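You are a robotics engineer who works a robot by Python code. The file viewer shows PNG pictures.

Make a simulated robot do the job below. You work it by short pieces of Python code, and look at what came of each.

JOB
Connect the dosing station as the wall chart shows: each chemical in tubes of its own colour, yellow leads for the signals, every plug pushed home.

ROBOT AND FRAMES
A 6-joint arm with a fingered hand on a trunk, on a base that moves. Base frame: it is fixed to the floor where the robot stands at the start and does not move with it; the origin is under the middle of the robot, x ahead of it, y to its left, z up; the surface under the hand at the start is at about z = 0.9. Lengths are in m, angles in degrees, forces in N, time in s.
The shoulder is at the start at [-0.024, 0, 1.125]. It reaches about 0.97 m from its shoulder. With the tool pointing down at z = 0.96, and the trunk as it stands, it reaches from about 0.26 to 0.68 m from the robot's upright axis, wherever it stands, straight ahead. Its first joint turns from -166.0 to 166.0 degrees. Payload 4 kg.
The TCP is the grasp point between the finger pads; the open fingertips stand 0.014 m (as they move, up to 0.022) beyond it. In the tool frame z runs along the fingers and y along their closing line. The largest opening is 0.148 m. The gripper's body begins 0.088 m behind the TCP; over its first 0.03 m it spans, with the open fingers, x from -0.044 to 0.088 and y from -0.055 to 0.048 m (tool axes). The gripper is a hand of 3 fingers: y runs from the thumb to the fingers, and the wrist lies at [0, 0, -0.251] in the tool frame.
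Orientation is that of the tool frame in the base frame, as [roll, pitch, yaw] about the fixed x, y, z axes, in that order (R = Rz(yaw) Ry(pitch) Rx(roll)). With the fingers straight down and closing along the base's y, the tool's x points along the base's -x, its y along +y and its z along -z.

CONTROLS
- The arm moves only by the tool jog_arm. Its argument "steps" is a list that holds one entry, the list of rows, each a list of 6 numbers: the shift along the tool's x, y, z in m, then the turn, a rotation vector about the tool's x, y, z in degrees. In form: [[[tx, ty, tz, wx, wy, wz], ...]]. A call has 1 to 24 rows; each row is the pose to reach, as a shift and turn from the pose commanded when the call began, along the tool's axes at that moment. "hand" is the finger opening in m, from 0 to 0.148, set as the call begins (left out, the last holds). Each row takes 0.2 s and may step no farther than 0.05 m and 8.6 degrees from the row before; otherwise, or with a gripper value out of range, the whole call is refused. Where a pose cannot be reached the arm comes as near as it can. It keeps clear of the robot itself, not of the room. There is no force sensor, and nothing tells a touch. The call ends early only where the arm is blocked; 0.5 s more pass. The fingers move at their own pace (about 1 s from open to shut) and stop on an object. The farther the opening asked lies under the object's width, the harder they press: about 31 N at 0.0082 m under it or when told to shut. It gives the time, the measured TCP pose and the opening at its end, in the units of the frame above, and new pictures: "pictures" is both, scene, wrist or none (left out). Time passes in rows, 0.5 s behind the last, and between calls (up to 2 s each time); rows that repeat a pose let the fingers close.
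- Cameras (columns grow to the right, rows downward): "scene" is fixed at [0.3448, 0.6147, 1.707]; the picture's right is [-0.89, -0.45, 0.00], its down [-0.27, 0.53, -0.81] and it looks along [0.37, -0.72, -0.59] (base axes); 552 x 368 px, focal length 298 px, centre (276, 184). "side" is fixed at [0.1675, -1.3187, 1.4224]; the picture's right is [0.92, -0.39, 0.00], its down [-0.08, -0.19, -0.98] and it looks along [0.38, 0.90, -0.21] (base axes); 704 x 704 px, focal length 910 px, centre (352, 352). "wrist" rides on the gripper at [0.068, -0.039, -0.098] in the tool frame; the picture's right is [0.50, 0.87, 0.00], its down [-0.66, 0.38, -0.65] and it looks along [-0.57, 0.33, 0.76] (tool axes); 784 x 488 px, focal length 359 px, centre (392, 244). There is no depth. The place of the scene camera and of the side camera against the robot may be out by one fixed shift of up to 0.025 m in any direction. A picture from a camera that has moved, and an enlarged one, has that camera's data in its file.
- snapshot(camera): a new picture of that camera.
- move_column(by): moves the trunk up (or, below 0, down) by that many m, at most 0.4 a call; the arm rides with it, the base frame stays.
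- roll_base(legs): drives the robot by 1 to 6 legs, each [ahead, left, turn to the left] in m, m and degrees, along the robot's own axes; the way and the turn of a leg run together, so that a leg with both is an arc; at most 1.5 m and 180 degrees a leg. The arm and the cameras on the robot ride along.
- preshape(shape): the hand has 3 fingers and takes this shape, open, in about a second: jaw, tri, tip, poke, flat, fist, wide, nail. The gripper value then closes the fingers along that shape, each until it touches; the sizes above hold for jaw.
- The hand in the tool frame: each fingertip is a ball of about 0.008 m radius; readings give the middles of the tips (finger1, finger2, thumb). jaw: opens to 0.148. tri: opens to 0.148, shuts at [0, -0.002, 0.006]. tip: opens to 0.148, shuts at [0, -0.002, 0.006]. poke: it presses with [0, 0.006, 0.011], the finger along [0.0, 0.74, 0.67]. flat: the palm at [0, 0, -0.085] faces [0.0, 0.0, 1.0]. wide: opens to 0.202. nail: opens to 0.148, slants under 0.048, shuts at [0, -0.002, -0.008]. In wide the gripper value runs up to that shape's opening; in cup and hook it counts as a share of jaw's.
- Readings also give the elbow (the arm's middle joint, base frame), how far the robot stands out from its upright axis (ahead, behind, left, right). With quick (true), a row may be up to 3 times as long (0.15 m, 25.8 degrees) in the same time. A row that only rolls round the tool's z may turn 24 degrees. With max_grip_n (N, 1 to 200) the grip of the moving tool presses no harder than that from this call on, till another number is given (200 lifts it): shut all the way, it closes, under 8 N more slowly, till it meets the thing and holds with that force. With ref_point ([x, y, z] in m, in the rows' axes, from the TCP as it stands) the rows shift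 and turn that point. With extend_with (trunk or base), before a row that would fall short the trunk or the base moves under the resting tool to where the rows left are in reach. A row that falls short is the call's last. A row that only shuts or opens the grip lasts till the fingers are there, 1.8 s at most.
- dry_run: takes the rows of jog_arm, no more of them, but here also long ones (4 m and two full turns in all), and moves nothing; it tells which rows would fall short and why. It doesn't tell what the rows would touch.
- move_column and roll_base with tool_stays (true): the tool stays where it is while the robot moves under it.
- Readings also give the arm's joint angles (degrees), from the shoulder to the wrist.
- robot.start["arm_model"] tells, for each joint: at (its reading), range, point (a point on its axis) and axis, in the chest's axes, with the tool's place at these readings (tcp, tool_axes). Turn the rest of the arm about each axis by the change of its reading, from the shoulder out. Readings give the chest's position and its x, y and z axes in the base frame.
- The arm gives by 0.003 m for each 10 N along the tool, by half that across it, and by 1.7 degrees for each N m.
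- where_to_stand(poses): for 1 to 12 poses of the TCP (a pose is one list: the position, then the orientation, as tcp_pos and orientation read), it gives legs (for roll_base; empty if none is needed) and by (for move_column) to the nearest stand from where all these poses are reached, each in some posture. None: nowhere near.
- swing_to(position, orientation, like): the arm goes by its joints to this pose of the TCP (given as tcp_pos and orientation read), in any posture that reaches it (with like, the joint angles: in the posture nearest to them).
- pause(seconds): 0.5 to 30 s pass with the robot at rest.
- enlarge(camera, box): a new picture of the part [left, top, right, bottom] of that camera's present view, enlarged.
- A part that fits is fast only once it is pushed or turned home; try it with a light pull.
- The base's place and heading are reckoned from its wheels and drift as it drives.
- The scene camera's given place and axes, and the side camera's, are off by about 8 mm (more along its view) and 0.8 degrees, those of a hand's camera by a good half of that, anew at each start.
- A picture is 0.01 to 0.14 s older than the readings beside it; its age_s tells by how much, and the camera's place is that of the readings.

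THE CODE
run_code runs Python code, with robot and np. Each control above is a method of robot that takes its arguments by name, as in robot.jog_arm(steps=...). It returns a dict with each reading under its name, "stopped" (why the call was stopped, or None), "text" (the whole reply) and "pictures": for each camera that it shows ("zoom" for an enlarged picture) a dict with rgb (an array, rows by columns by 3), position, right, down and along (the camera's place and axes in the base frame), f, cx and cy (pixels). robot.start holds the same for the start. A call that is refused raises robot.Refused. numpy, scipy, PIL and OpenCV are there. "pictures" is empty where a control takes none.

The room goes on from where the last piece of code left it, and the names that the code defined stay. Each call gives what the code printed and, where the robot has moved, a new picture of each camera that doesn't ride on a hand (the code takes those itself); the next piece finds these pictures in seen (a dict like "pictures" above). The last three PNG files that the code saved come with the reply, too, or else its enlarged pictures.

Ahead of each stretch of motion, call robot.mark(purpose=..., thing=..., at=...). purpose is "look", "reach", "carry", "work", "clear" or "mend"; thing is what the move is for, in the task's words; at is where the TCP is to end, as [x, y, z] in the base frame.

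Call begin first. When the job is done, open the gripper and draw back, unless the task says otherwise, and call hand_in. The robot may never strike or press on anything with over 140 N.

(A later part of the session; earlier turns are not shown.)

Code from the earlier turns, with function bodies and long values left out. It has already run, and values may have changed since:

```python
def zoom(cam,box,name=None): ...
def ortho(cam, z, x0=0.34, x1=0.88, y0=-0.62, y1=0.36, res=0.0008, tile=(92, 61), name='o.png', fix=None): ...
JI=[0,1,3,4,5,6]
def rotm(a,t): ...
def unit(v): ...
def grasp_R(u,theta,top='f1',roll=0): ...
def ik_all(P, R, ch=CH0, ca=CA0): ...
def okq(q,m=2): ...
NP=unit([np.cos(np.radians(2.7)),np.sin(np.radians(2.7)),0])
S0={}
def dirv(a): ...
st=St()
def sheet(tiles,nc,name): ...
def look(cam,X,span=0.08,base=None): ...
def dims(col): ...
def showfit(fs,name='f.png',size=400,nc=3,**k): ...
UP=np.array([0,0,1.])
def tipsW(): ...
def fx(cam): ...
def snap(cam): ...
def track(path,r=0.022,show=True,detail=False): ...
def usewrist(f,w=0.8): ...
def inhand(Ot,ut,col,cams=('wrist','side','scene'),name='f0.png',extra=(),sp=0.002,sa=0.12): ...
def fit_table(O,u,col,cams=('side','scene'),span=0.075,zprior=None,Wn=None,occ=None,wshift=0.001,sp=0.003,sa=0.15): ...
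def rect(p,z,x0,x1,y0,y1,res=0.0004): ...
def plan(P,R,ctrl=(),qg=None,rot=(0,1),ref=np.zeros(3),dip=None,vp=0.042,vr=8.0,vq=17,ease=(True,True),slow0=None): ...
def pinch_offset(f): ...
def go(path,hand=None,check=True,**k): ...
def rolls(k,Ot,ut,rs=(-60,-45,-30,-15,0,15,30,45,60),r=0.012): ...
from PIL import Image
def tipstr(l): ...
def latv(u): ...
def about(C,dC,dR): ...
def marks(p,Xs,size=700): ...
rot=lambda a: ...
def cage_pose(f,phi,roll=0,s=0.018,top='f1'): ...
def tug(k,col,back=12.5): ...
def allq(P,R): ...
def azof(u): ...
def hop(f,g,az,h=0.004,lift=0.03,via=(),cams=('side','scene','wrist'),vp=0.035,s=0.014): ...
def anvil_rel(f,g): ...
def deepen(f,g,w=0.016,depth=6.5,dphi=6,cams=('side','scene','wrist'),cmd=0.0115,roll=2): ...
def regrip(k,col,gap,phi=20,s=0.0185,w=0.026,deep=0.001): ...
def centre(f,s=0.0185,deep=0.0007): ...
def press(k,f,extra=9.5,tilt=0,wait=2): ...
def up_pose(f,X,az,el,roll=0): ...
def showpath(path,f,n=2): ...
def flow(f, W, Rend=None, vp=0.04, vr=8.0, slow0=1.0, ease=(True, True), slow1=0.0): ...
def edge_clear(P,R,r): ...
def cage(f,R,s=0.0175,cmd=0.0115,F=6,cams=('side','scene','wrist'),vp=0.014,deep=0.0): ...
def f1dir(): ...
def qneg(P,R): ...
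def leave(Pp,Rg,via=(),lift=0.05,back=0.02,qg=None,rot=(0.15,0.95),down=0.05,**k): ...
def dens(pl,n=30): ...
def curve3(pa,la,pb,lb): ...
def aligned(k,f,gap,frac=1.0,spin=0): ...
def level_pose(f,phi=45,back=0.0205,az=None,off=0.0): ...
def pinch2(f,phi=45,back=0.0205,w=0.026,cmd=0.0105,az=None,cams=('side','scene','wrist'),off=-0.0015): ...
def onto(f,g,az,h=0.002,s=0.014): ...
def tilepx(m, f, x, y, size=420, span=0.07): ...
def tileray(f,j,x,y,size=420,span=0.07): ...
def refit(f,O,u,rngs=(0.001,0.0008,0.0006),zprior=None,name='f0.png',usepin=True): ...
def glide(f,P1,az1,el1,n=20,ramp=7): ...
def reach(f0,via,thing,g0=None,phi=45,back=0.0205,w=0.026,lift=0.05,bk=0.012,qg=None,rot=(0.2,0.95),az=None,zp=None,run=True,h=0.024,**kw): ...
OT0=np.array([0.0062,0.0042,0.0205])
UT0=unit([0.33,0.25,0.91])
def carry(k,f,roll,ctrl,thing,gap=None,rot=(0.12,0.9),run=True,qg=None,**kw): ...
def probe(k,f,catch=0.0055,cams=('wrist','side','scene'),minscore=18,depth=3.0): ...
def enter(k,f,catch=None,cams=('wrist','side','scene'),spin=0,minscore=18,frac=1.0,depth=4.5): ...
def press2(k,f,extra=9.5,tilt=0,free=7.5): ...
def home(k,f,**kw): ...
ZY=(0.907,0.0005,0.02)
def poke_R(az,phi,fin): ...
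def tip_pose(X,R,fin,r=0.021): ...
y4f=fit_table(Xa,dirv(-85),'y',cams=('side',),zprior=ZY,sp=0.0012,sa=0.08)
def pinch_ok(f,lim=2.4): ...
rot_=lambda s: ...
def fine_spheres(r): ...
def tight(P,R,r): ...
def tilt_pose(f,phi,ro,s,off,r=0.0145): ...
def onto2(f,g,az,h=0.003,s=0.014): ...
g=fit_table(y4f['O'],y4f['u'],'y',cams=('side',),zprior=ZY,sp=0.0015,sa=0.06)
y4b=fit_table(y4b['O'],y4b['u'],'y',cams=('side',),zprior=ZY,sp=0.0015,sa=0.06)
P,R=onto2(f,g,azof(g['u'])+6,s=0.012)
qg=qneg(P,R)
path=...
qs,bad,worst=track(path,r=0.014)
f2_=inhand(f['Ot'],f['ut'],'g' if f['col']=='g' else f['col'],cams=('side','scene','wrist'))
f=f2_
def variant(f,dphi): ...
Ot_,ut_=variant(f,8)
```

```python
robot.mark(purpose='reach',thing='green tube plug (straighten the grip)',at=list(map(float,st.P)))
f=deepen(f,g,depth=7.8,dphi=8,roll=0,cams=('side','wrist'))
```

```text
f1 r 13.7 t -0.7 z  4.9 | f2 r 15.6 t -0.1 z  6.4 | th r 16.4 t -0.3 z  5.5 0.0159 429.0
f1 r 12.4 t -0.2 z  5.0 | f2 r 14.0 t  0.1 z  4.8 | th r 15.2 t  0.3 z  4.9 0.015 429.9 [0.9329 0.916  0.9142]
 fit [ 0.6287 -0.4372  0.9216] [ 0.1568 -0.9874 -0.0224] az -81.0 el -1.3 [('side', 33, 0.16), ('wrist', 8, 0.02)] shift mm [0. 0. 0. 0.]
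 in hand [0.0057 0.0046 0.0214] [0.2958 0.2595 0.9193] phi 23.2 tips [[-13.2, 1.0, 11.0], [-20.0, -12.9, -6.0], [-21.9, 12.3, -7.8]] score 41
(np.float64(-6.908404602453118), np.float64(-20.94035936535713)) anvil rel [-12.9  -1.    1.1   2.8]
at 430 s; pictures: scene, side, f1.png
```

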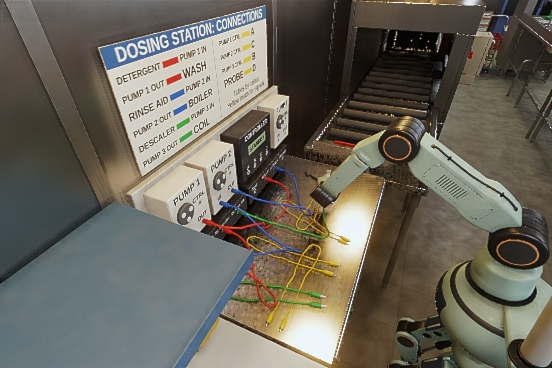

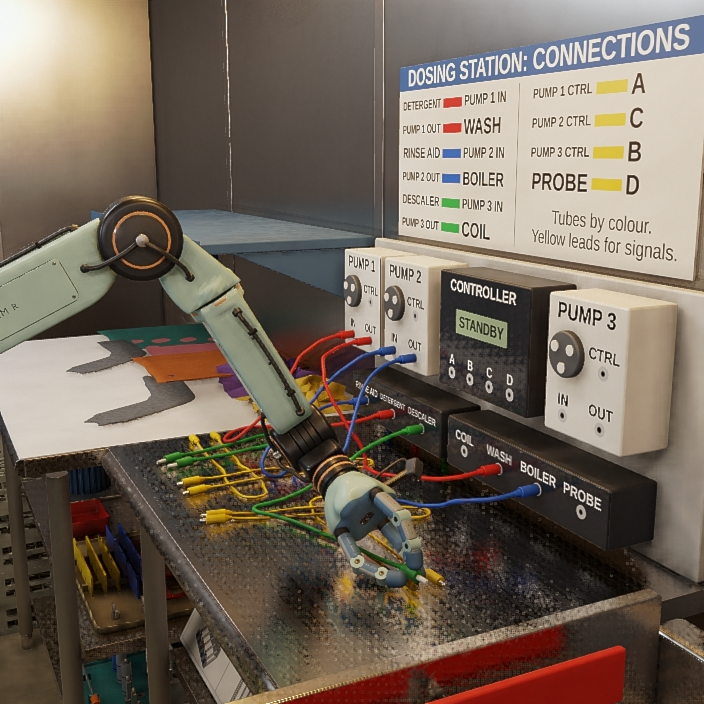

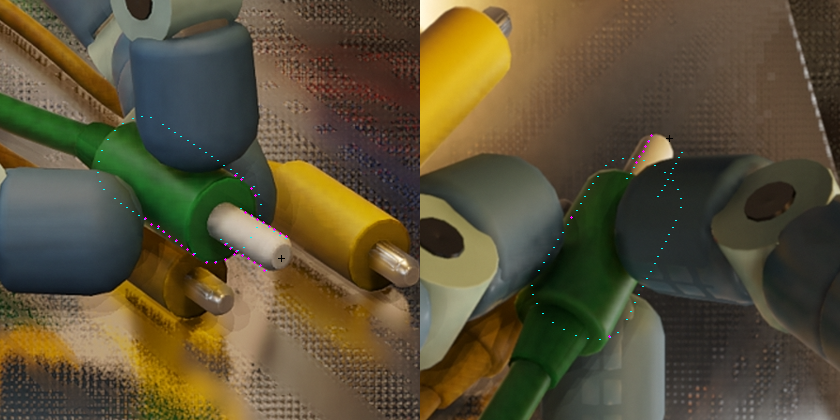

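```python
print(S0['P3I'],NP)
rolls('P3I',f['Ot'],f['ut'],rs=(-30,-20,-10,0,15,20,25,30,35))
ctrl=lambda P:[st.P+np.array([0.0,0.0,0.06]),P-0.09*NP-0.01*UP,P-0.04*NP]
for ro in (25,30,-20):
    _=carry('P3I',f,ro,ctrl,'green tube to Pump 3 IN',run=False)
```

```text
[ 0.8561 -0.3911  1.0804] [0.9987 0.0502 0.    ]
now [  6.6  47.9  94.3  87.7 -59.2  22.6]
-30 [ 31  49  64  96  44 -32] {'panel': (0.0029, 'f1tip'), 'headP3I': (0.004, 'f1dip')}
-20 [ 29  47  67  97  39 -42] {'panel': (0.0029, 'f1tip'), 'headP3I': (0.0018, 'f1dip')}
-10 [ 28  45  70 100  34 -53] {'panel': (0.0029, 'f1tip'), 'headP3I': (0.0011, 'f1dip')}
0 [ 27  43  73 105  29 -67] {'panel': (0.0029, 'f1tip'), 'headP3I': (0.002, 'f1dip')}
15 [ 25  42  77 -60 -24  85] {'panel': (0.0029, 'f1tip'), 'headP3I': (0.0061, 'f1dip')}
20 [ 24  41  78 -53 -23  74] {'panel': (0.0029, 'f1tip'), 'headP3I': (0.0081, 'f1dip')}
25 [ 23  41  79 -46 -22  62] {'panel': (0.0029, 'f1tip'), 'headP3I': (0.0104, 'f1dip')}
30 [ 22  41  80 -37 -22  50] {'panel': (0.0029, 'f1tip'), 'headP3I': (0.0128, 'f1dip')}
35 [ 22  41  81 -30 -23  38] {'panel': (0.0029, 'f1tip'), 'headP3I': (0.0153, 'f1dip')}
 rows 16 q end [ 24.  38.  85. -42. -25.  58.] min|J6| 25 bad [] clear {'table': (0.0142, 'thpip', 0), 'panel': (0.0291, 'f1tip', 15), 'headP3I': (0.0271, 'f1dip', 15)}
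0 [ 0.6256 -0.4149  0.934 ] [  7.  47.  95.  88. -59.  23.] az -81 el -1 f1 up 0.91
2 [ 0.6382 -0.4126  0.9675] [  7.  42. 100.  79. -57.  25.] az -74 el 1 f1 up 0.93
4 [ 0.6587 -0.4092  0.9978] [ 10.  37. 107.  59. -52.  31.] az -59 el 4 f1 up 0.94
6 [ 0.6867 -0.4049  1.0276] [ 14.  33. 109.  38. -46.  37.] az -44 el 6 f1 up 0.95
8 [ 0.7182 -0.4006  1.0526] [ 19.  32. 107.  15. -40.  43.] az -29 el 7 f1 up 0.94
10 [ 0.7484 -0.3973  1.0695] [ 22.  33. 102.  -8. -34.  49.] az -15 el 6 f1 up 0.90
12 [ 0.7745 -0.395   1.0785] [ 24.  34.  94. -29. -29.  55.] az -4 el 2 f1 up 0.82
14 [ 0.7948 -0.3938  1.0817] [ 25.  36.  88. -42. -25.  58.] az 2 el -1 f1 up 0.73
15 [ 0.8066 -0.3931  1.0821] [ 24.  38.  85. -42. -25.  58.] az 3 el 0 f1 up 0.73
 rows 16 q end [ 24.  38.  86. -35. -25.  47.] min|J6| 25 bad [] clear {'table': (0.0143, 'thpip', 0), 'panel': (0.0291, 'f1tip', 15), 'headP3I': (0.0285, 'f1dip', 15)}
0 [ 0.6256 -0.4149  0.9341] [  7.  47.  95.  88. -59.  23.] az -81 el -1 f1 up 0.91
2 [ 0.6384 -0.4126  0.968 ] [  7.  42. 100.  79. -57.  25.] az -73 el 1 f1 up 0.93
4 [ 0.6594 -0.409   0.9987] [ 10.  37. 106.  60. -52.  28.] az -59 el 4 f1 up 0.94
6 [ 0.6877 -0.4047  1.0285] [ 14.  34. 109.  40. -46.  33.] az -44 el 6 f1 up 0.94
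8 [ 0.7191 -0.4004  1.0531] [ 18.  32. 107.  18. -40.  37.] az -29 el 7 f1 up 0.93
10 [ 0.7489 -0.3971  1.0697] [ 21.  33. 102.  -3. -34.  41.] az -16 el 6 f1 up 0.88
12 [ 0.7746 -0.3949  1.0785] [ 23.  34.  95. -23. -29.  45.] az -4 el 2 f1 up 0.78
14 [ 0.7947 -0.3936  1.0816] [ 24.  36.  89. -35. -25.  47.] az 2 el -1 f1 up 0.68
15 [ 0.8066 -0.393   1.082 ] [ 24.  38.  86. -35. -25.  47.] az 3 el 0 f1 up 0.68
 rows 16 q end [ 31.  43.  75. -79. -41. 133.] min|J6| 41 bad [] clear {'table': (0.0144, 'thpip', 0), 'panel': (0.0291, 'f1tip', 15), 'headP3I': (0.0233, 'f1dip', 15)}
0 [ 0.6257 -0.4149  0.9342] [  7.  47.  95.  88. -59.  23.] az -81 el -1 f1 up 0.91
2 [ 0.638  -0.4129  0.9671] [  7.  42. 101.  76. -58.  30.] az -74 el 2 f1 up 0.94
4 [ 0.6568 -0.4099  0.9954] [ 10.  38. 109.  53. -55.  45.] az -61 el 6 f1 up 0.96
6 [ 0.6816 -0.4063  1.0226] [ 16.  35. 112.  28. -53.  62.] az -48 el 8 f1 up 0.95
8 [ 0.7104 -0.4026  1.047 ] [ 22.  34. 110.   1. -50.  79.] az -34 el 9 f1 up 0.94
10 [ 0.7416 -0.3991  1.0661] [ 28.  35. 102. -28. -47.  99.] az -20 el 8 f1 up 0.92
12 [ 0.7714 -0.3966  1.0776] [ 31.  39.  89. -59. -43. 119.] az -5 el 4 f1 up 0.92
14 [ 0.7946 -0.3951  1.0815] [ 31.  42.  77. -79. -41. 133.] az 2 el -1 f1 up 0.91
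15 [ 0.8066 -0.3945  1.0819] [ 31.  43.  75. -79. -41. 133.] az 3 el -0 f1 up 0.91
at 430 s; pictures: none, as the robot has not moved
```

```python
f=carry('P3I',f,25,ctrl,'green tube to Pump 3 IN')
Image.open('f0.png').save('a.png')
if f['score']>25 and pinch_offset(f)[0]<-3:
    f=enter('P3I',f)
    print(f['in'])
```

```text
rows 16 q end [ 24.  38.  85. -42. -25.  58.] min|J6| 25 bad [] clear {'table': (0.0142, 'thpip', 0), 'panel': (0.0291, 'f1tip', 15), 'headP3I': (0.0271, 'f1dip', 15)}
 t 433.6 tcp [ 0.8074 -0.3917  1.0806] err mm [ 0.8  1.5 -1.5] deg 0.15 w 0.0145 q [ 24.1  37.8  85.4 -42.2 -25.1  58.3]
f1 r 10.9 t -0.2 z  3.7 | f2 r 13.8 t  0.1 z  6.2 | th r 15.2 t  0.3 z  4.9
 sock P3I off mm [-1.28 -0.25]
 fit [ 0.8282 -0.3939  1.0776] [ 0.9997 -0.0153 -0.0206] az -0.9 el -1.2 [('wrist', 22, 0.03), ('side', 14, 0.08), ('scene', 30, 0.26)] shift mm [ 0.01 -0.01  0.   -0.01  0.08  0.06]
 front face rel mm [-27.99  -1.39  -2.75] pin tip [-12.02  -2.43  -3.08] yaw -3.8 pitch -1.2 phi 20.8 tips [[-13.8, 8.0, 9.3], [-16.1, -12.4, 2.1], [-20.4, 7.9, -12.3]] score 69
(np.float64(-5.322971170045431), np.float64(-18.227531088983756))
 t 437.2 tcp [ 0.8157 -0.3919  1.0833] err mm [-0.2 -0.7  0.4] deg 0.18 w 0.0146 q [ 25.3  39.5  82.4 -50.7 -27.9  64.7]
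 sock P3I off mm [-0.61  1.61]
 fit [ 0.8374 -0.3925  1.0794] [ 0.9994 -0.0287 -0.0169] az -1.6 el -1.0 [('wrist', 19, 0.03), ('side', 13, 0.08), ('scene', 32, 0.18)] shift mm [ 0.14  0.1   0.01  0.07 -0.19  0.44]
 front face rel mm [-18.76  -0.42  -0.97] pin tip [-2.81 -1.68 -1.24] yaw -4.5 pitch -1.0 phi 19.1 tips [[-15.2, 6.5, 10.3], [-15.7, -14.0, 3.2], [-21.4, 5.9, -11.3]] score 50
f1 r 10.9 t -0.2 z  3.7 | f2 r 13.8 t  0.1 z  6.2 | th r 15.2 t  0.3 z  4.9 (np.float64(-5.585796582048716), np.float64(-18.574206153508523))
 t 440.6 tcp [ 0.816  -0.3928  1.0831] err mm [ 0.7  0.5 -0.8] deg 0.22 w 0.0145 q [ 27.1  41.   80.5 -58.4 -32.8  69.5]
 sock P3I off mm [-1.12  0.45]
 fit [ 0.8383 -0.393   1.0805] [0.9991 0.0408 0.0137] az 2.3 el 0.8 [('wrist', 22, 0.07), ('side', 12, 0.12), ('scene', 34, 0.28)] shift mm [ 0.11  0.03  0.    0.08 -0.04  0.16]
 front face rel mm [-17.83  -1.04   0.1 ] pin tip [-1.84 -1.19  0.32] yaw -0.5 pitch 0.8 phi 19.7 tips [[-14.5, 9.2, 9.3], [-16.1, -12.6, 2.6], [-22.3, 7.1, -11.9]] score 58
f1 r 11.8 t -1.2 z  5.0 | f2 r 13.8 t  0.1 z  6.2 | th r 15.2 t  0.3 z  4.9 (np.float64(-5.269808234254142), np.float64(-19.19570440959414))
 t 444.4 tcp [ 0.8217 -0.3913  1.083 ] err mm [-0.6  0.   0.2] deg 0.07 w 0.0145 q [ 26.7  41.6  79.2 -58.6 -32.3  70.1]
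 fit [ 0.844  -0.3915  1.0804] [0.9973 0.0613 0.0398] az 3.5 el 2.3 [('wrist', 21, 0.16), ('side', 12, 0.15), ('scene', 35, 0.26)] shift mm [ 0.93 -0.36 -0.    0.06  0.04 -0.09]
 front face rel mm [-12.08   0.17  -0.03] pin tip [3.91 0.35 0.61] yaw 0.6 pitch 2.3 phi 21.3 tips [[-15.3, 8.2, 10.3], [-16.3, -12.3, 3.0], [-23.6, 8.0, -12.2]] score 57
f1 r 11.1 t -0.0 z  3.7 | f2 r 13.8 t  0.1 z  6.2 | th r 16.5 t  0.2 z  4.1 (np.float64(-4.919560078148259), np.float64(-19.949784385192604))
True
at 445 s; pictures: scene, side, a.png, f0.png, f1.png
```

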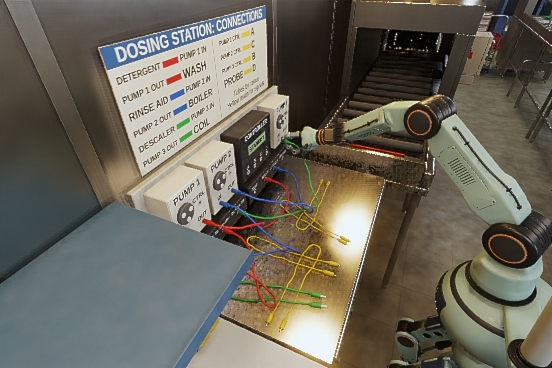

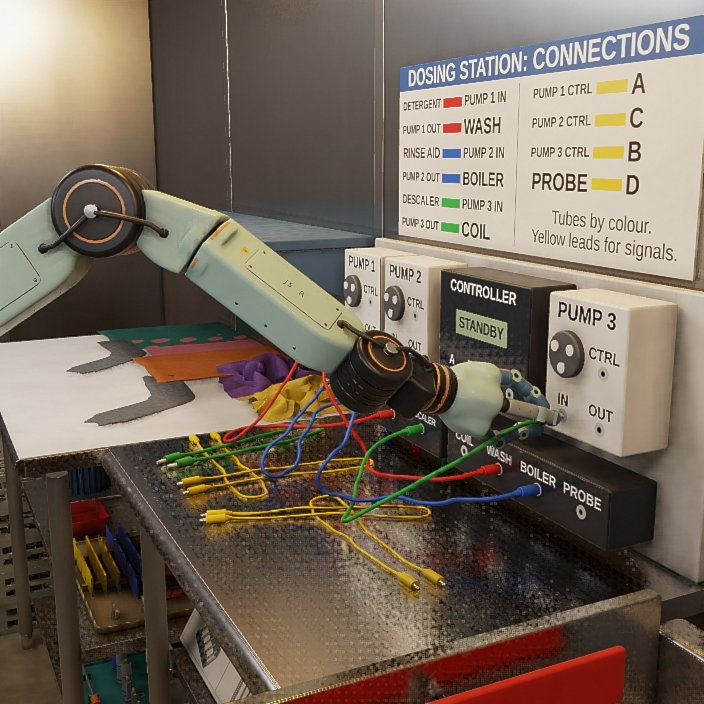

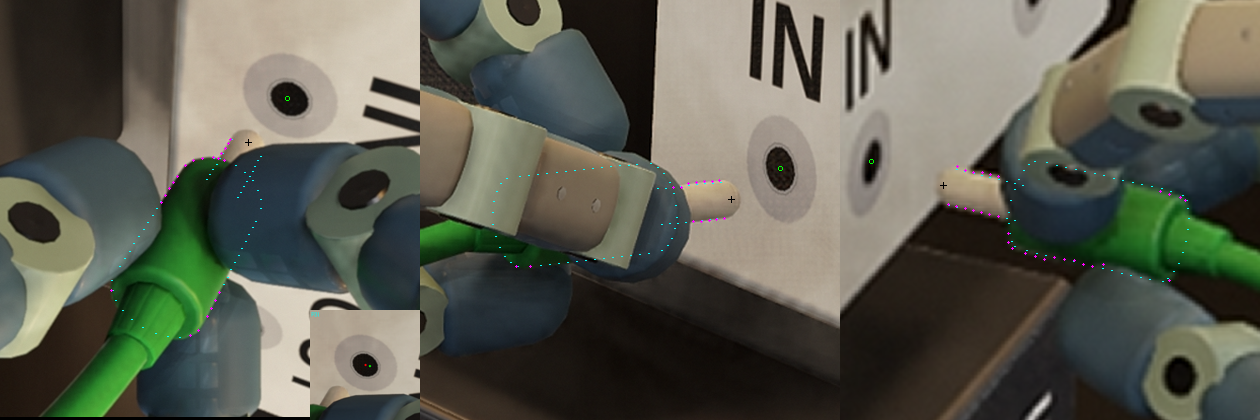

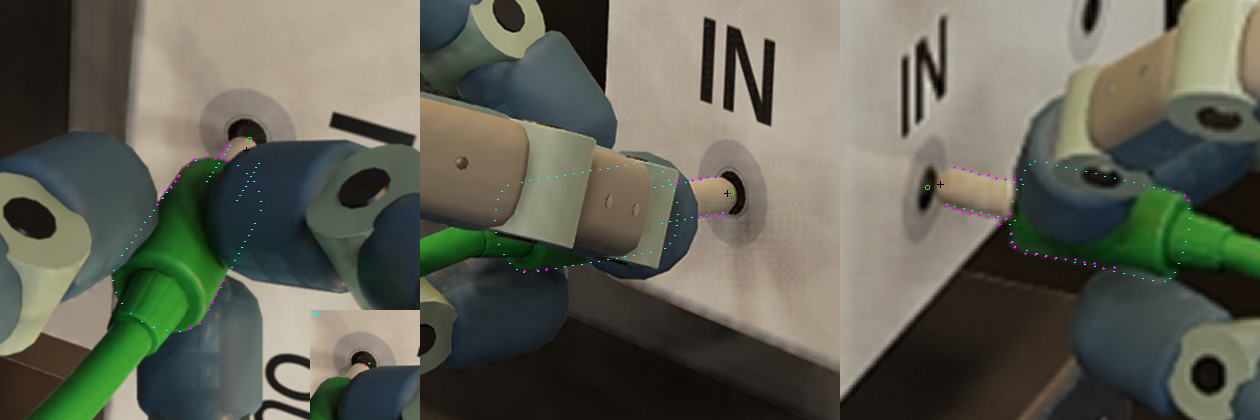

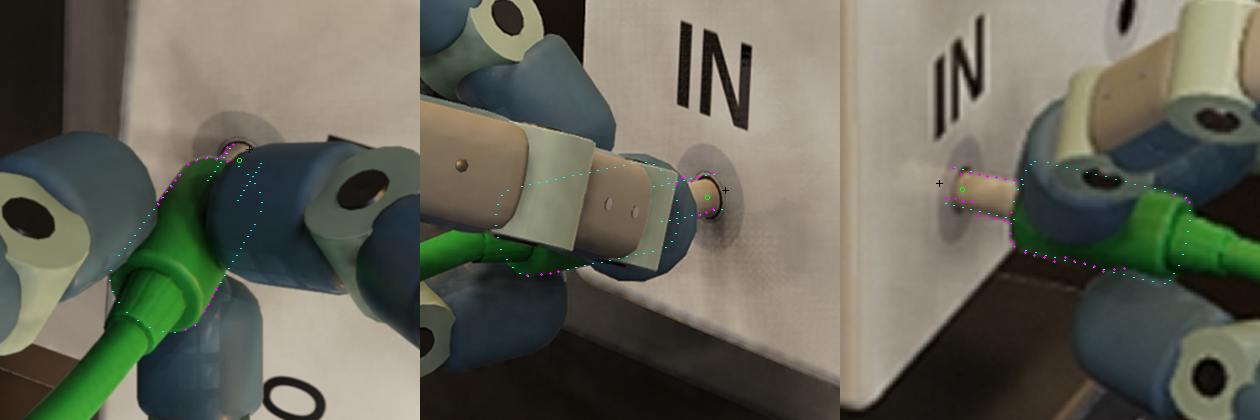

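```python
robot.mark(purpose='work',thing='green tube plug into Pump 3 IN',at=list(map(float,st.P+0.012*NP)))
f=home('P3I',f,tilt=2)
```

```text
t 446.4 tcp [ 0.8367 -0.3912  1.0842] err mm [-6.4 -0.9  1.3] deg 0.63 w 0.0149 q [ 26.1  44.   75.5 -57.8 -32.   70.4]
f1 r  9.4 t  0.7 z  3.1 | f2 r 11.9 t -0.2 z  4.2 | th r 15.3 t  0.0 z  5.1
 fit [ 0.8566 -0.3913  1.0806] [ 0.9969  0.078  -0.0112] az 4.5 el -0.6 [('wrist', 12, 0.04), ('side', 5, 0.02), ('scene', 17, 0.06)] shift mm [ 0.88 -0.24 -0.    0.03  0.07  0.02]
 front face rel mm [ 0.53 -0.26  0.25] pin tip [16.52  0.19  0.07] yaw 1.6 pitch -0.6 phi 17.1 tips [[-14.4, 6.6, 9.9], [-16.1, -10.3, 3.8], [-18.8, 7.4, -11.7]] score 43
 t 447.5 tcp [ 0.8334 -0.3912  1.0832] err mm [ 8.2  0.5 -1. ] deg 0.2 w 0.0123 q [ 26.3  43.4  77.  -56.6 -32.8  69. ]
f1 r 10.1 t  1.1 z  3.4 | f2 r 13.3 t -1.7 z  6.3 | th r 15.0 t  0.1 z  5.6
 fit [ 0.8566 -0.3915  1.0803] [0.9974 0.0689 0.0217] az 4.0 el 1.2 [('wrist', 9, 0.06), ('side', 2, 0.02), ('scene', 16, 0.09)] shift mm [ 0.59 -0.6  -0.    0.04  0.1  -0.07]
 front face rel mm [ 0.47 -0.38 -0.09] pin tip [16.46 -0.08  0.26] yaw 1.1 pitch 1.2 phi 18.7 tips [[-16.8, 6.8, 10.5], [-16.6, -11.5, 4.7], [-21.8, 7.5, -11.6]] score 49
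DONE P3I 10
at 447 s; pictures: scene, side, f0.png
```

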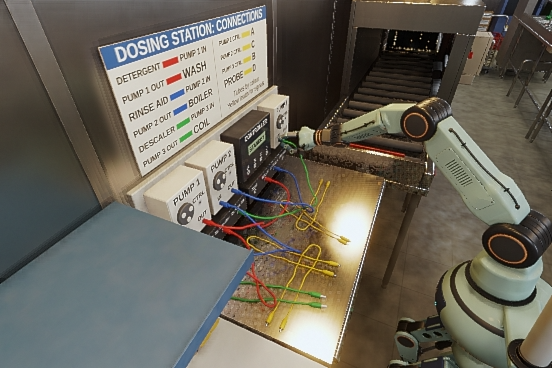

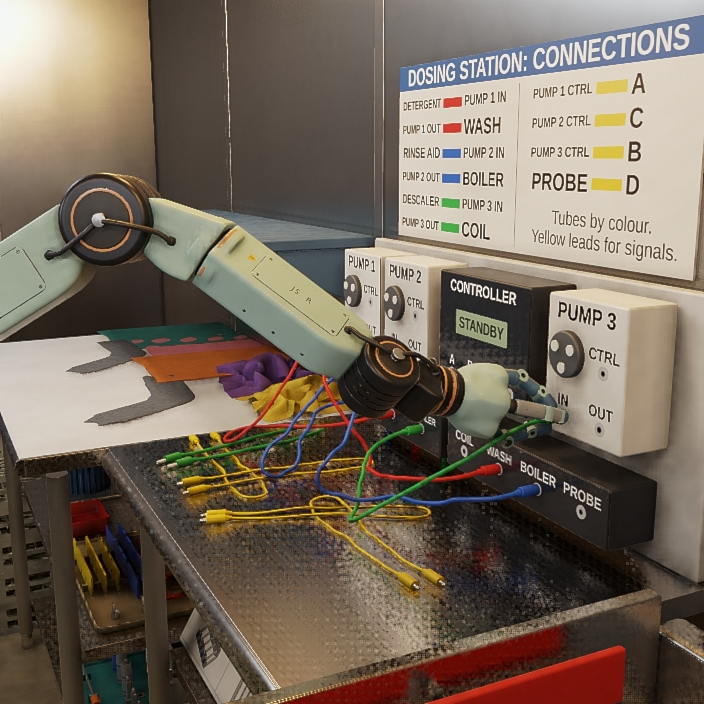

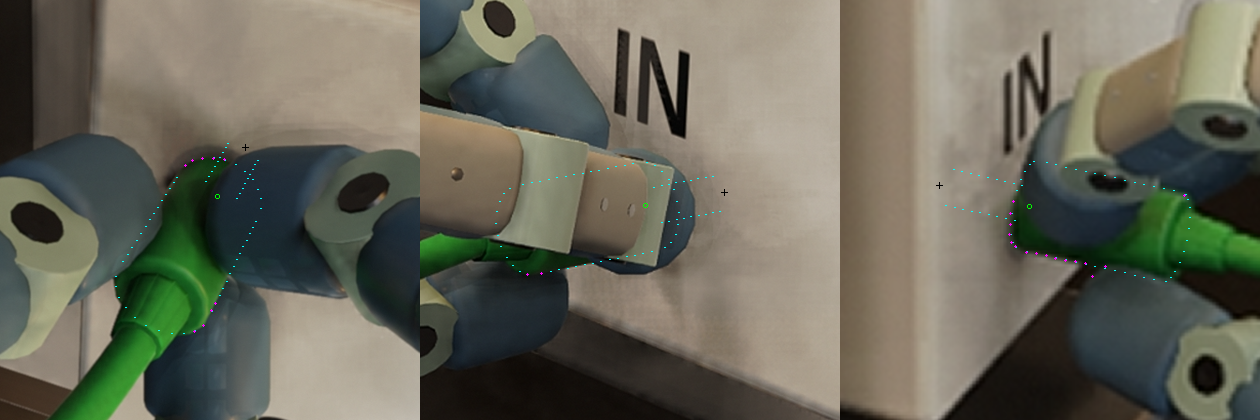

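```python
_=ortho('scene',0.904,0.36,0.88,-0.56,0.34,0.0007,name='a.png',fix=fx('scene'))
z=zoom('side',[140,390,480,610],'b.png')
z=zoom('side',[290,470,450,570],'c.png')
```

```text
at 447 s; pictures: a.png, b.png, c.png
```

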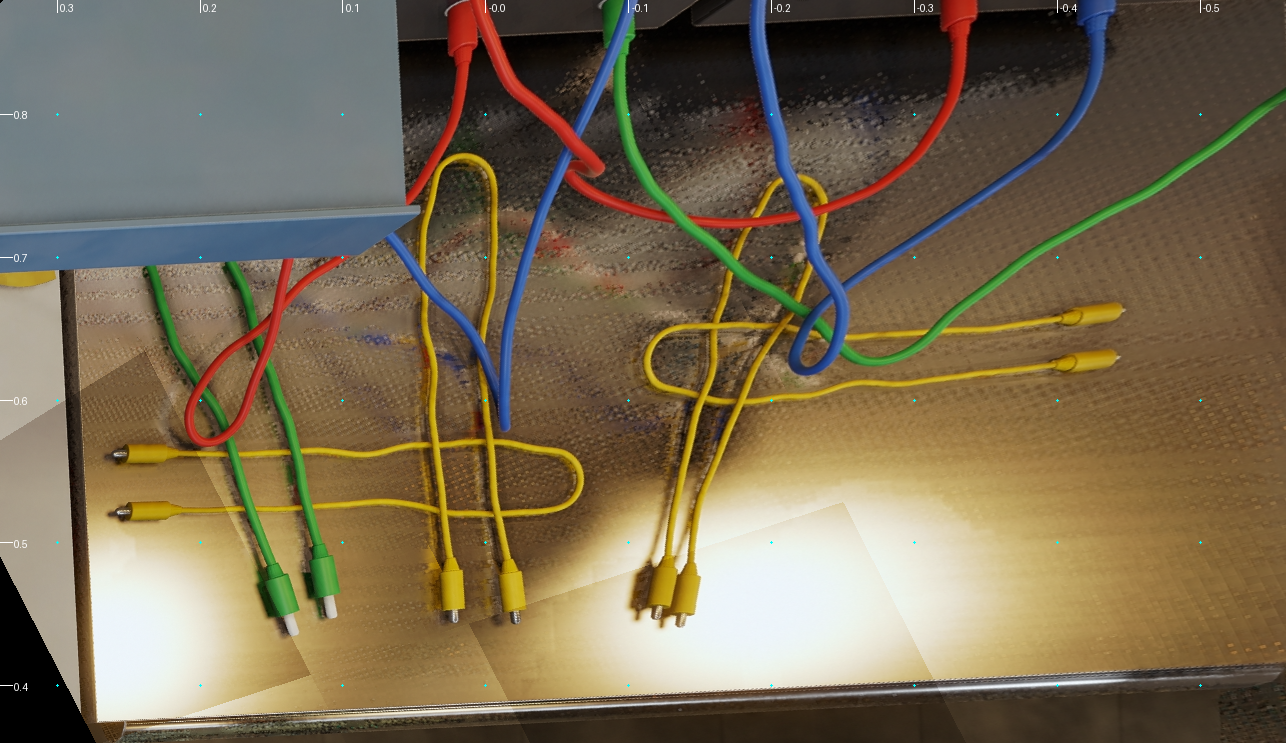

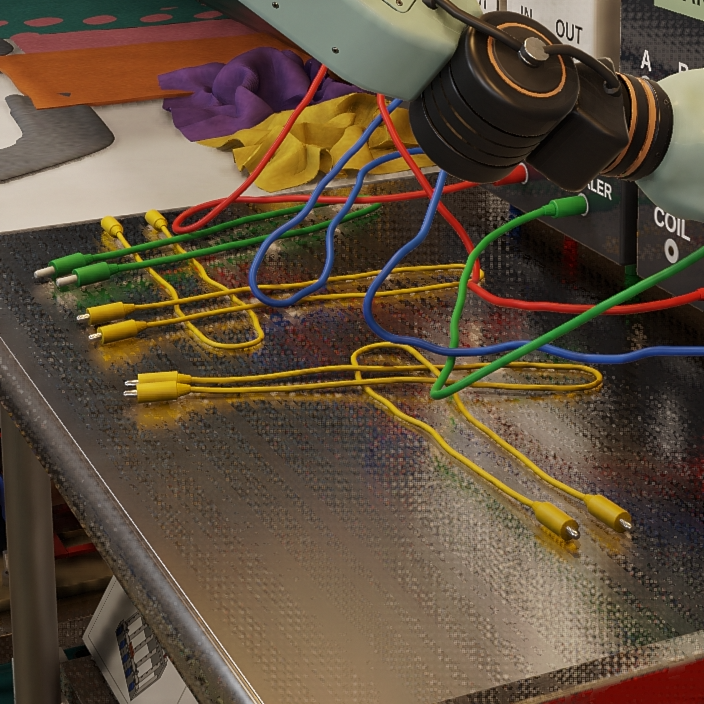

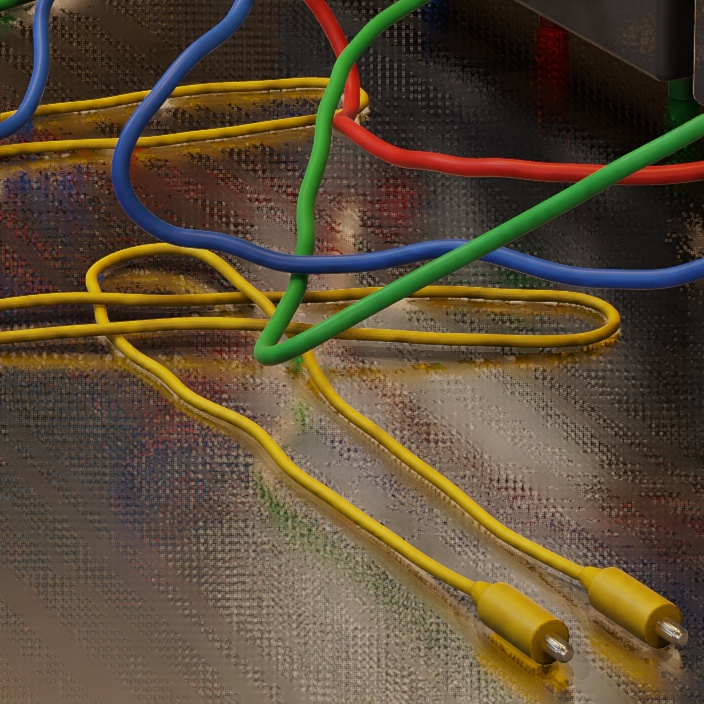

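```python
import linecache
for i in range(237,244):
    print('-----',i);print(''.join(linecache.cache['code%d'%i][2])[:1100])
y3l=fit_table(np.array([0.4555,-0.122,0.907]),dirv(170),'y',zprior=ZY,sp=0.002,sa=0.08)
y3r=fit_table(np.array([0.450,-0.138,0.907]),dirv(170),'y',zprior=ZY,sp=0.002,sa=0.08)
showfit([y3l,y3r],'f0.png',420,2)
```

```text
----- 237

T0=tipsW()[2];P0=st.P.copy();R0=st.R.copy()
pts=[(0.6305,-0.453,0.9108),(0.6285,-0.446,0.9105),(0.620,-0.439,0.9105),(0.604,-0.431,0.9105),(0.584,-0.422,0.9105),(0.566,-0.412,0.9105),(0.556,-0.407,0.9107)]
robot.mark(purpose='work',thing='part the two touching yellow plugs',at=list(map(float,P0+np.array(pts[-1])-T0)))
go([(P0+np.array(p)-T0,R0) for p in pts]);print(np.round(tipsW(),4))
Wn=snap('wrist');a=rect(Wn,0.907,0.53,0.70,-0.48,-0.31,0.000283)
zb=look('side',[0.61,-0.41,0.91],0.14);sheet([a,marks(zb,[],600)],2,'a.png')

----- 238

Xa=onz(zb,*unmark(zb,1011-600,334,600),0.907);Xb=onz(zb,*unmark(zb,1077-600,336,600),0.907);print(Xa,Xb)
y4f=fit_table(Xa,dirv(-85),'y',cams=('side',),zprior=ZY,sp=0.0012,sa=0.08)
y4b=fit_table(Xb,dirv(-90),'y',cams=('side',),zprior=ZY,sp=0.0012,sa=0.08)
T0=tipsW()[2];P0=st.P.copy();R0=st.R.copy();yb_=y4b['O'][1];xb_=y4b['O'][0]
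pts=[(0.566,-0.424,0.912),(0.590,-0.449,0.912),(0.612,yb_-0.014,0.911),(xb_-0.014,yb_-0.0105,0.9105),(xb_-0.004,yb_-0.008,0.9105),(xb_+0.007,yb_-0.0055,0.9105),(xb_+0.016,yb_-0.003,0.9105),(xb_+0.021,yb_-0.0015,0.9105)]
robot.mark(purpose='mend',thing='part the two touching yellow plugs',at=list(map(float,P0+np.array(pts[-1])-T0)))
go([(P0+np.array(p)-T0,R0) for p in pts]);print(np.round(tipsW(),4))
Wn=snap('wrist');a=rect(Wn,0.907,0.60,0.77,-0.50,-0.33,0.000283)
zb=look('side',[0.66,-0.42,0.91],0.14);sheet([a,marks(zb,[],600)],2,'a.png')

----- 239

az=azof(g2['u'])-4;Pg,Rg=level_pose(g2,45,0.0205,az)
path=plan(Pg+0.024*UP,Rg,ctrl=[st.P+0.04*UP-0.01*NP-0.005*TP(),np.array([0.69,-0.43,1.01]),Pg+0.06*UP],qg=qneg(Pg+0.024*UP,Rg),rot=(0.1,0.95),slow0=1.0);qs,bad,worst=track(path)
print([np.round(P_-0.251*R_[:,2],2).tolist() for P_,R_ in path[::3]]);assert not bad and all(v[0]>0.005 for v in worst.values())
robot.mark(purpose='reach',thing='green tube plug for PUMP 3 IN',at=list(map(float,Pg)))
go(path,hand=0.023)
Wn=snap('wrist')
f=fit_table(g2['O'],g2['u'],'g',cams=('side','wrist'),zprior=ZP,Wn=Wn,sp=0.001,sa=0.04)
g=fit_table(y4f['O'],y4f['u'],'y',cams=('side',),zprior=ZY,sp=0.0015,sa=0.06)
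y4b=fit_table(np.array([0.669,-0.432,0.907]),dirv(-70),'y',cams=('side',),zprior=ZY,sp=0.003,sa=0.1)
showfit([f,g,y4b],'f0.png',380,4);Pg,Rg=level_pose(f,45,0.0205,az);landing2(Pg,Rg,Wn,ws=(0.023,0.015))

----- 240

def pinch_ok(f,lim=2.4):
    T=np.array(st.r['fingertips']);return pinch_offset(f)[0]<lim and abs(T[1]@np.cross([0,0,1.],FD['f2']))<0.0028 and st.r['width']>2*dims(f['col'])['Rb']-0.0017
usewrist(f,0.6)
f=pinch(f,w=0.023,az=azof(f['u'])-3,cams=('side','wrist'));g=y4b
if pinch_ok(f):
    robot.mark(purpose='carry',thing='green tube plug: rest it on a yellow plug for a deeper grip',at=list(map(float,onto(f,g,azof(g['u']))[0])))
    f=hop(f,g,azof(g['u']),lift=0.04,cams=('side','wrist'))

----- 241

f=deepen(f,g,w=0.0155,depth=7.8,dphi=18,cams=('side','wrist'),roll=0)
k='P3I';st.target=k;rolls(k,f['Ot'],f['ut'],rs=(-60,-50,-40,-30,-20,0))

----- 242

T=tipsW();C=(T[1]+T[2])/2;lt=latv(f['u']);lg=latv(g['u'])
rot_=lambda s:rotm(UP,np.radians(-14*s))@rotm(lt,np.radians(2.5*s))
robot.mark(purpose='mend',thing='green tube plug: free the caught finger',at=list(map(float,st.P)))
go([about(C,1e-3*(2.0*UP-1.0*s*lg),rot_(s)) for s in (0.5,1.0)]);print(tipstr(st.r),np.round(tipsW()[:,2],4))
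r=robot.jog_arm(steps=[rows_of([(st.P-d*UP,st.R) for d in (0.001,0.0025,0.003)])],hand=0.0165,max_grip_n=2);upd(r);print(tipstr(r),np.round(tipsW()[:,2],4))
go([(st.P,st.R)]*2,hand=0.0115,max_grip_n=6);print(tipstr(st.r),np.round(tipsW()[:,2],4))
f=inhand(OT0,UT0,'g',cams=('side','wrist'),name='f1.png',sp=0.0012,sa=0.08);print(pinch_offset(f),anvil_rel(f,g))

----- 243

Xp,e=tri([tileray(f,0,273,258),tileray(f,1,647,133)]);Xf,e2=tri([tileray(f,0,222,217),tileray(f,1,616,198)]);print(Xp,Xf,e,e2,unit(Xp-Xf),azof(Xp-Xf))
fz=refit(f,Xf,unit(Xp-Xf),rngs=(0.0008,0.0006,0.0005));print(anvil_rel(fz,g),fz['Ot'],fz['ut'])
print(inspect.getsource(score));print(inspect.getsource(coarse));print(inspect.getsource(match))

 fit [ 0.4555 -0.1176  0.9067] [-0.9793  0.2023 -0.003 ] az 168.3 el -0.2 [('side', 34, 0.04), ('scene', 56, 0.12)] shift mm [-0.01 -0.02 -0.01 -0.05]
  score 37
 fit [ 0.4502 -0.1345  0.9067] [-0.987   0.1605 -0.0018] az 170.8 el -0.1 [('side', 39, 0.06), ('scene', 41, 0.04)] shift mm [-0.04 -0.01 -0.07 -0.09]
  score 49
at 447 s; pictures: f0.png
```

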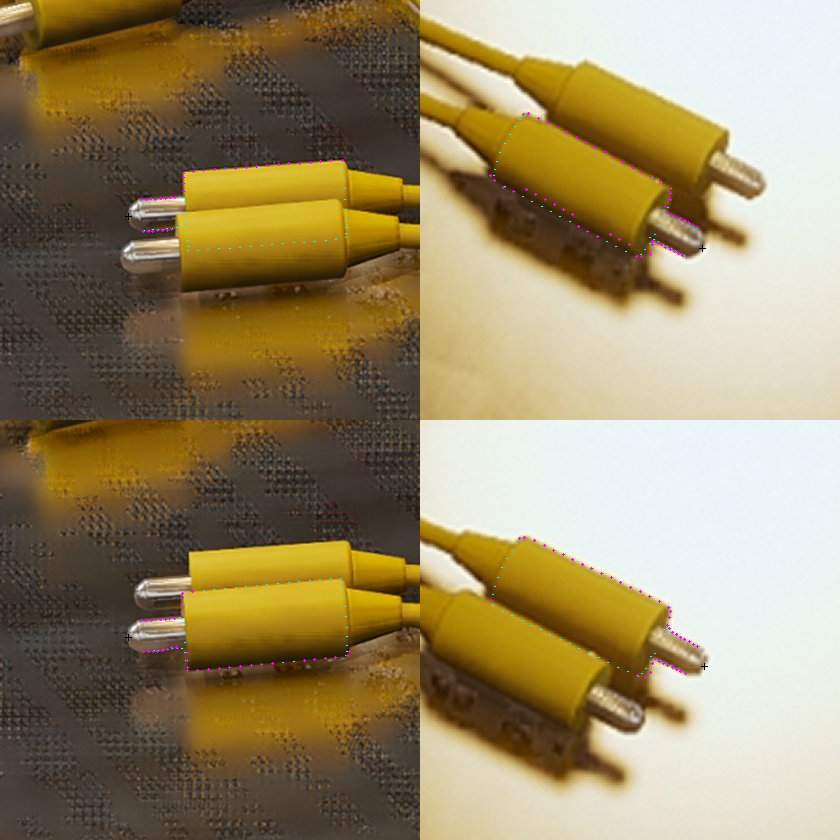

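```python
print(st.q[JI])
def front_R(az,phi): return grasp_R(dirv(az),90-phi,'f1')
X0=y3r['O']+0.010*y3r['u']+np.array([0,0.0094,0]);X0[2]=0.9105
for az in (170,190,210,240):
    for phi in (90,105):
        P,R=tip_pose(X0,front_R(az,phi),'f1',0.033);print(az,phi,allq(P,R))
for az in (168,180,192,200,210):
    ff=dict(O=np.array([0.452,-0.17,0.907]),u=dirv(az),col='y');print('pinch',az,allq(*level_pose(ff,45)),allq(*level_pose(ff,25)))
rolls('PROBE',OT0,UT0,rs=(-60,-45,-30,-15,0,15))
```

```text
[ 26.3  43.4  77.  -56.6 -32.8  69. ]
170 90 [[0, 20, 119, 0, 32, -110]]
170 105 [[-2, 14, 132, -16, 12, -93]]
190 90 [[-2, 21, 119, 0, 32, -128]]
190 105 [[0, 14, 132, 13, 12, -142]]
210 90 [[-3, 20, 120, -1, 32, -146]]
210 105 [[2, 14, 131, -149, -16, -1]]
240 90 []
240 105 [[4, 16, 129, 35, 25, 145], [4, 16, 129, -145, -25, -35]]
pinch 168 [[8, 48, 79, 4, 91, -118]] []
pinch 180 [[4, 48, 79, -2, 90, -123]] []
pinch 192 [[0, 47, 80, -8, 89, -128]] []
pinch 200 [[-3, 46, 82, -12, 87, -132]] [[-4, 61, 64, -16, 111, -132]]
pinch 210 [[-6, 45, 86, -18, 85, -136]] [[-8, 59, 69, -22, 107, -136], [-8, 59, 69, 158, -107, 44]]
now [ 26.3  43.4  77.  -56.6 -32.8  69. ]
-60 [35 76 35 97 60  1] {'table': (0.0134, 'f2pip'), 'panel': (0.0019, 'f1tip')}
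-45 [ 35  70  44 -85 -54 165] {'panel': (0.0019, 'f1tip')}
-30 [ 33  65  52 -84 -47 149] {'panel': (0.0019, 'f1tip')}
-15 [ 31  61  59 -80 -39 131] {'panel': (0.0019, 'f1tip')}
0 [ 29  57  64 -71 -33 109] {'panel': (0.0019, 'f1tip')}
15 [ 27  55  69 -55 -28  81] {'panel': (0.0019, 'f1tip')}
at 447 s; pictures: none, as the robot has not moved
```

```python
lt3=np.cross(y3r['u'],UP);lt3=unit(lt3*np.sign(lt3[1]));u3=unit([y3r['u'][0],y3r['u'][1],0])
X0=y3r['O']+0.0102*u3+0.0097*lt3;X0[2]=0.9105
Rp=front_R(178,100);Pp,_=tip_pose(X0+0.014*UP,Rp,'f1',0.038)
st.target='P3I';qg=[q for q in ik_all(Pp,Rp,st.ch,st.ca) if okq(q,3) and q[5]>0][0]
path,bad,worst=leave(Pp,Rp,via=[np.array([0.60,-0.30,1.16]),np.array([0.48,-0.16,1.08])],lift=0.04,back=0.015,qg=qg,rot=(0.15,0.93),down=0.05)
for i in range(0,len(path),2): print(path[i][0],np.round(st.planq[i][JI]),np.round(path[i][1][:,2],2),np.round(path[i][0]-0.251*path[i][1][:,2],2))
```

```text
rows 25 q end [  -1.   15.  126.   -2.   22. -115.] min|J6| 1 bad [] clear {'panel': (0.0048, 'f1tip', 0), 'headP3I': (0.0079, 'f1dip', 0), 'table': (0.0178, 'f1tip', 24)}
[ 0.8303 -0.3869  1.0887] [ 26.  42.  78. -57. -33.  69.] [ 0.95  0.02 -0.3 ] [ 0.59 -0.39  1.16]
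[ 0.8045 -0.3671  1.1093] [ 25.  36.  87. -53. -32.  63.] [ 0.95  0.   -0.31] [ 0.57 -0.37  1.19]
[ 0.7743 -0.3511  1.1177] [ 22.  29.  96. -40. -26.  37.] [ 0.93 -0.09 -0.36] [ 0.54 -0.33  1.21]
[ 0.7344 -0.3305  1.1215] [ 20.  22. 104. -28. -20.  12.] [ 0.89 -0.16 -0.42] [ 0.51 -0.29  1.23]
[ 0.6879 -0.3047  1.1197] [ 17.  15. 112. -19. -15. -10.] [ 0.84 -0.19 -0.5 ] [ 0.48 -0.26  1.25]
[ 0.6387 -0.2745  1.1113] [ 15.   8. 119. -16.  -9. -27.] [ 0.79 -0.18 -0.59] [ 0.44 -0.23  1.26]
[ 0.5922 -0.2422  1.0962] [ 12.   3. 126. -16.  -4. -40.] [ 0.72 -0.15 -0.67] [ 0.41 -0.2   1.26]
[ 0.5526 -0.2108  1.0755] [  9.  -0. 130. -16.   1. -52.] [ 0.65 -0.12 -0.75] [ 0.39 -0.18  1.26]
[ 0.5219 -0.1826  1.0508] [  5.  -1. 133. -16.   6. -64.] [ 0.57 -0.09 -0.82] [ 0.38 -0.16  1.26]
[ 0.5001 -0.159   1.0238] [  2.   1. 133. -16.  11. -75.] [ 0.47 -0.07 -0.88] [ 0.38 -0.14  1.24]
[ 0.4862 -0.1407  0.995 ] [ -0.   4. 132. -12.  16. -91.] [ 0.36 -0.05 -0.93] [ 0.4  -0.13  1.23]
[ 0.4795 -0.1289  0.9659] [  -1.   10.  128.   -3.   21. -112.] [ 0.24 -0.02 -0.97] [ 0.42 -0.13  1.21]
[ 0.4781 -0.1245  0.937 ] [  -1.   15.  126.   -2.   22. -115.] [ 0.17 -0.01 -0.98] [ 0.43 -0.12  1.18]
at 447 s; pictures: none, as the robot has not moved
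```

```python
robot.mark(purpose='reach',thing='yellow lead for PROBE: nudge its plug clear of its twin',at=list(map(float,Pp-0.014*UP)))
go(path[:8],hand=0.026,max_grip_n=15);go(path[8:],hand=0.06);st.target=None
T=tipsW();print(np.round(T,4),np.round((T[0]-X0)*1e3,1))
Wn=snap('wrist')
y3r=fit_table(y3r['O'],y3r['u'],'y',cams=('side','scene','wrist'),zprior=ZY,Wn=Wn,sp=0.001,sa=0.04)
y3l=fit_table(y3l['O'],y3l['u'],'y',cams=('side','scene','wrist'),zprior=ZY,Wn=Wn,sp=0.001,sa=0.04)
showfit([y3r,y3l],'f0.png',380,3)
```

```text
t 449.7 tcp [ 0.7098 -0.3196  1.1206] err mm [-2.  -1.4 -0.8] deg 0.36 w 0.0256 q [ 18.8  18.2 108.5 -24.7 -18.2   1.4]
 t 453.6 tcp [ 0.4788 -0.1249  0.9381] err mm [ 0.8 -0.3  1.1] deg 0.17 w 0.0594 q [  -1.    14.4  126.2   -2.    21.7 -115.1]
[[ 0.4421 -0.1236  0.925 ]
 [ 0.5001 -0.0929  0.9355]
 [ 0.498  -0.158   0.9354]] [ 0.4 -0.3 14.5]
 fit [ 0.4505 -0.134   0.9067] [-0.9842  0.1771  0.0057] az 169.8 el 0.3 [('side', 53, 0.08), ('scene', 23, 0.07), ('wrist', 50, 0.08)] shift mm [-0.01 -0.06 -0.21  0.07  0.27 -0.62]
  score 71
 fit [ 0.4555 -0.1174  0.9067] [-0.979   0.2036  0.0006] az 168.2 el 0.0 [('side', 34, 0.03), ('scene', 53, 0.12), ('wrist', 32, 0.05)] shift mm [ 0.02 -0.08 -0.09  0.04  0.37 -0.82]
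  score 63
at 454 s; pictures: scene, side, f0.png
```

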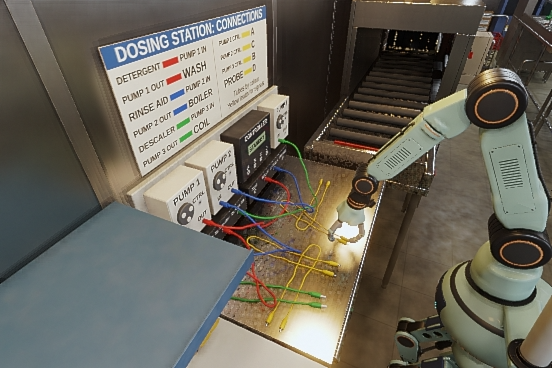

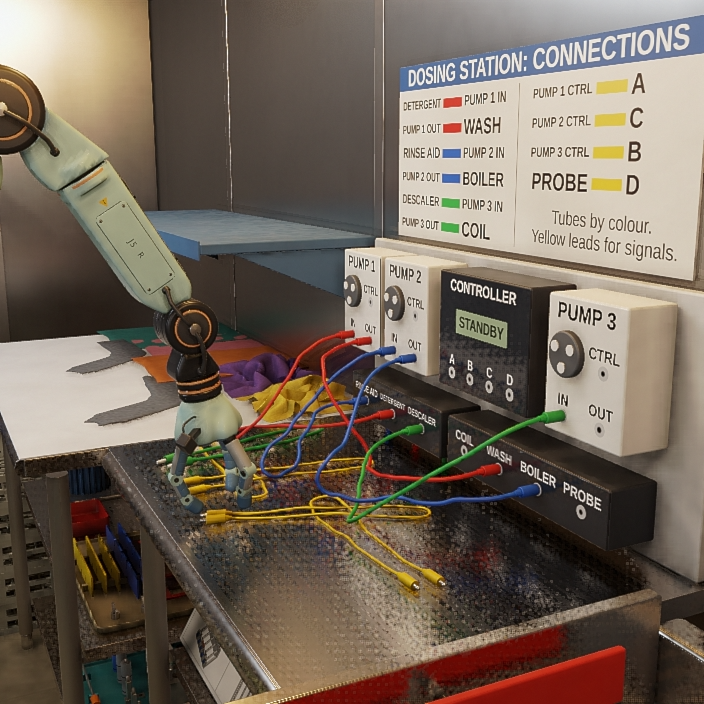

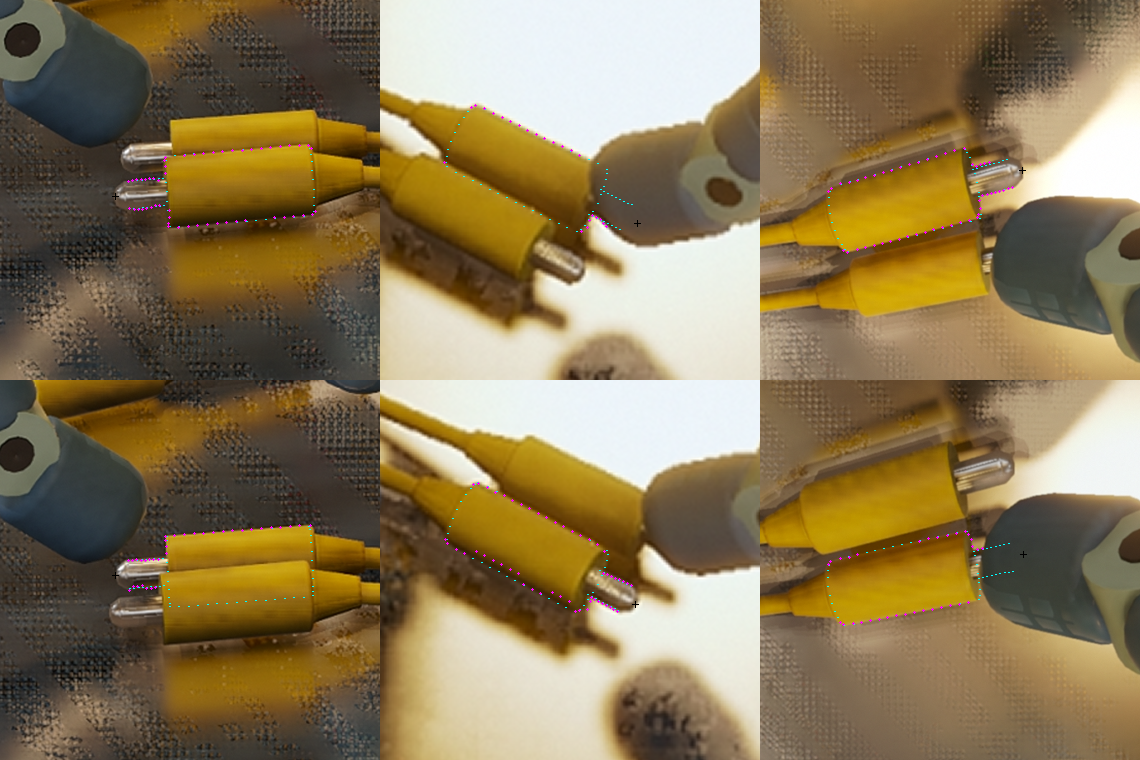

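```python
usewrist(y3r,0.5)
T0=tipsW()[0];P0=st.P.copy();R0=st.R.copy()
lt3=np.cross(y3r['u'],UP);lt3=unit(lt3*np.sign(lt3[1]));u3=unit([y3r['u'][0],y3r['u'][1],0])
def al(a,l,z): X=y3r['O']+1e-3*(a*u3+l*lt3);X[2]=z;return X
pts=[al(11,10,0.918),al(10.5,9.6,0.9118),al(8.5,6,0.9108),al(7.6,-2,0.9108),al(6.3,-13,0.9108),al(3.5,-24,0.9108),al(0.3,-33,0.9108)]
robot.mark(purpose='work',thing='yellow lead for PROBE: nudge its plug clear of its twin',at=list(map(float,P0+pts[-1]-T0)))
go([(P0+p-T0,R0) for p in pts]);print(np.round(tipsW(),4))
Wn=snap('wrist');a=rect(Wn,0.907,0.40,0.57,-0.23,-0.06,0.000283)
zb=look('side',[0.47,-0.15,0.91],0.12);zc=look('scene',[0.47,-0.15,0.91],0.12);sheet([a,marks(zb,[],600),marks(zc,[],600)],3,'a.png')
```

```text
t 455.3 tcp [ 0.4808 -0.1678  0.9224] err mm [-0.2 -0.2 -1.5] deg 0.2 w 0.0593 q [   5.5   16.8  125.9    3.8   19.7 -126.7]
[[ 0.4441 -0.1665  0.9093]
 [ 0.5021 -0.1359  0.9199]
 [ 0.4999 -0.201   0.9196]]
at 456 s; pictures: scene, side, a.png
```

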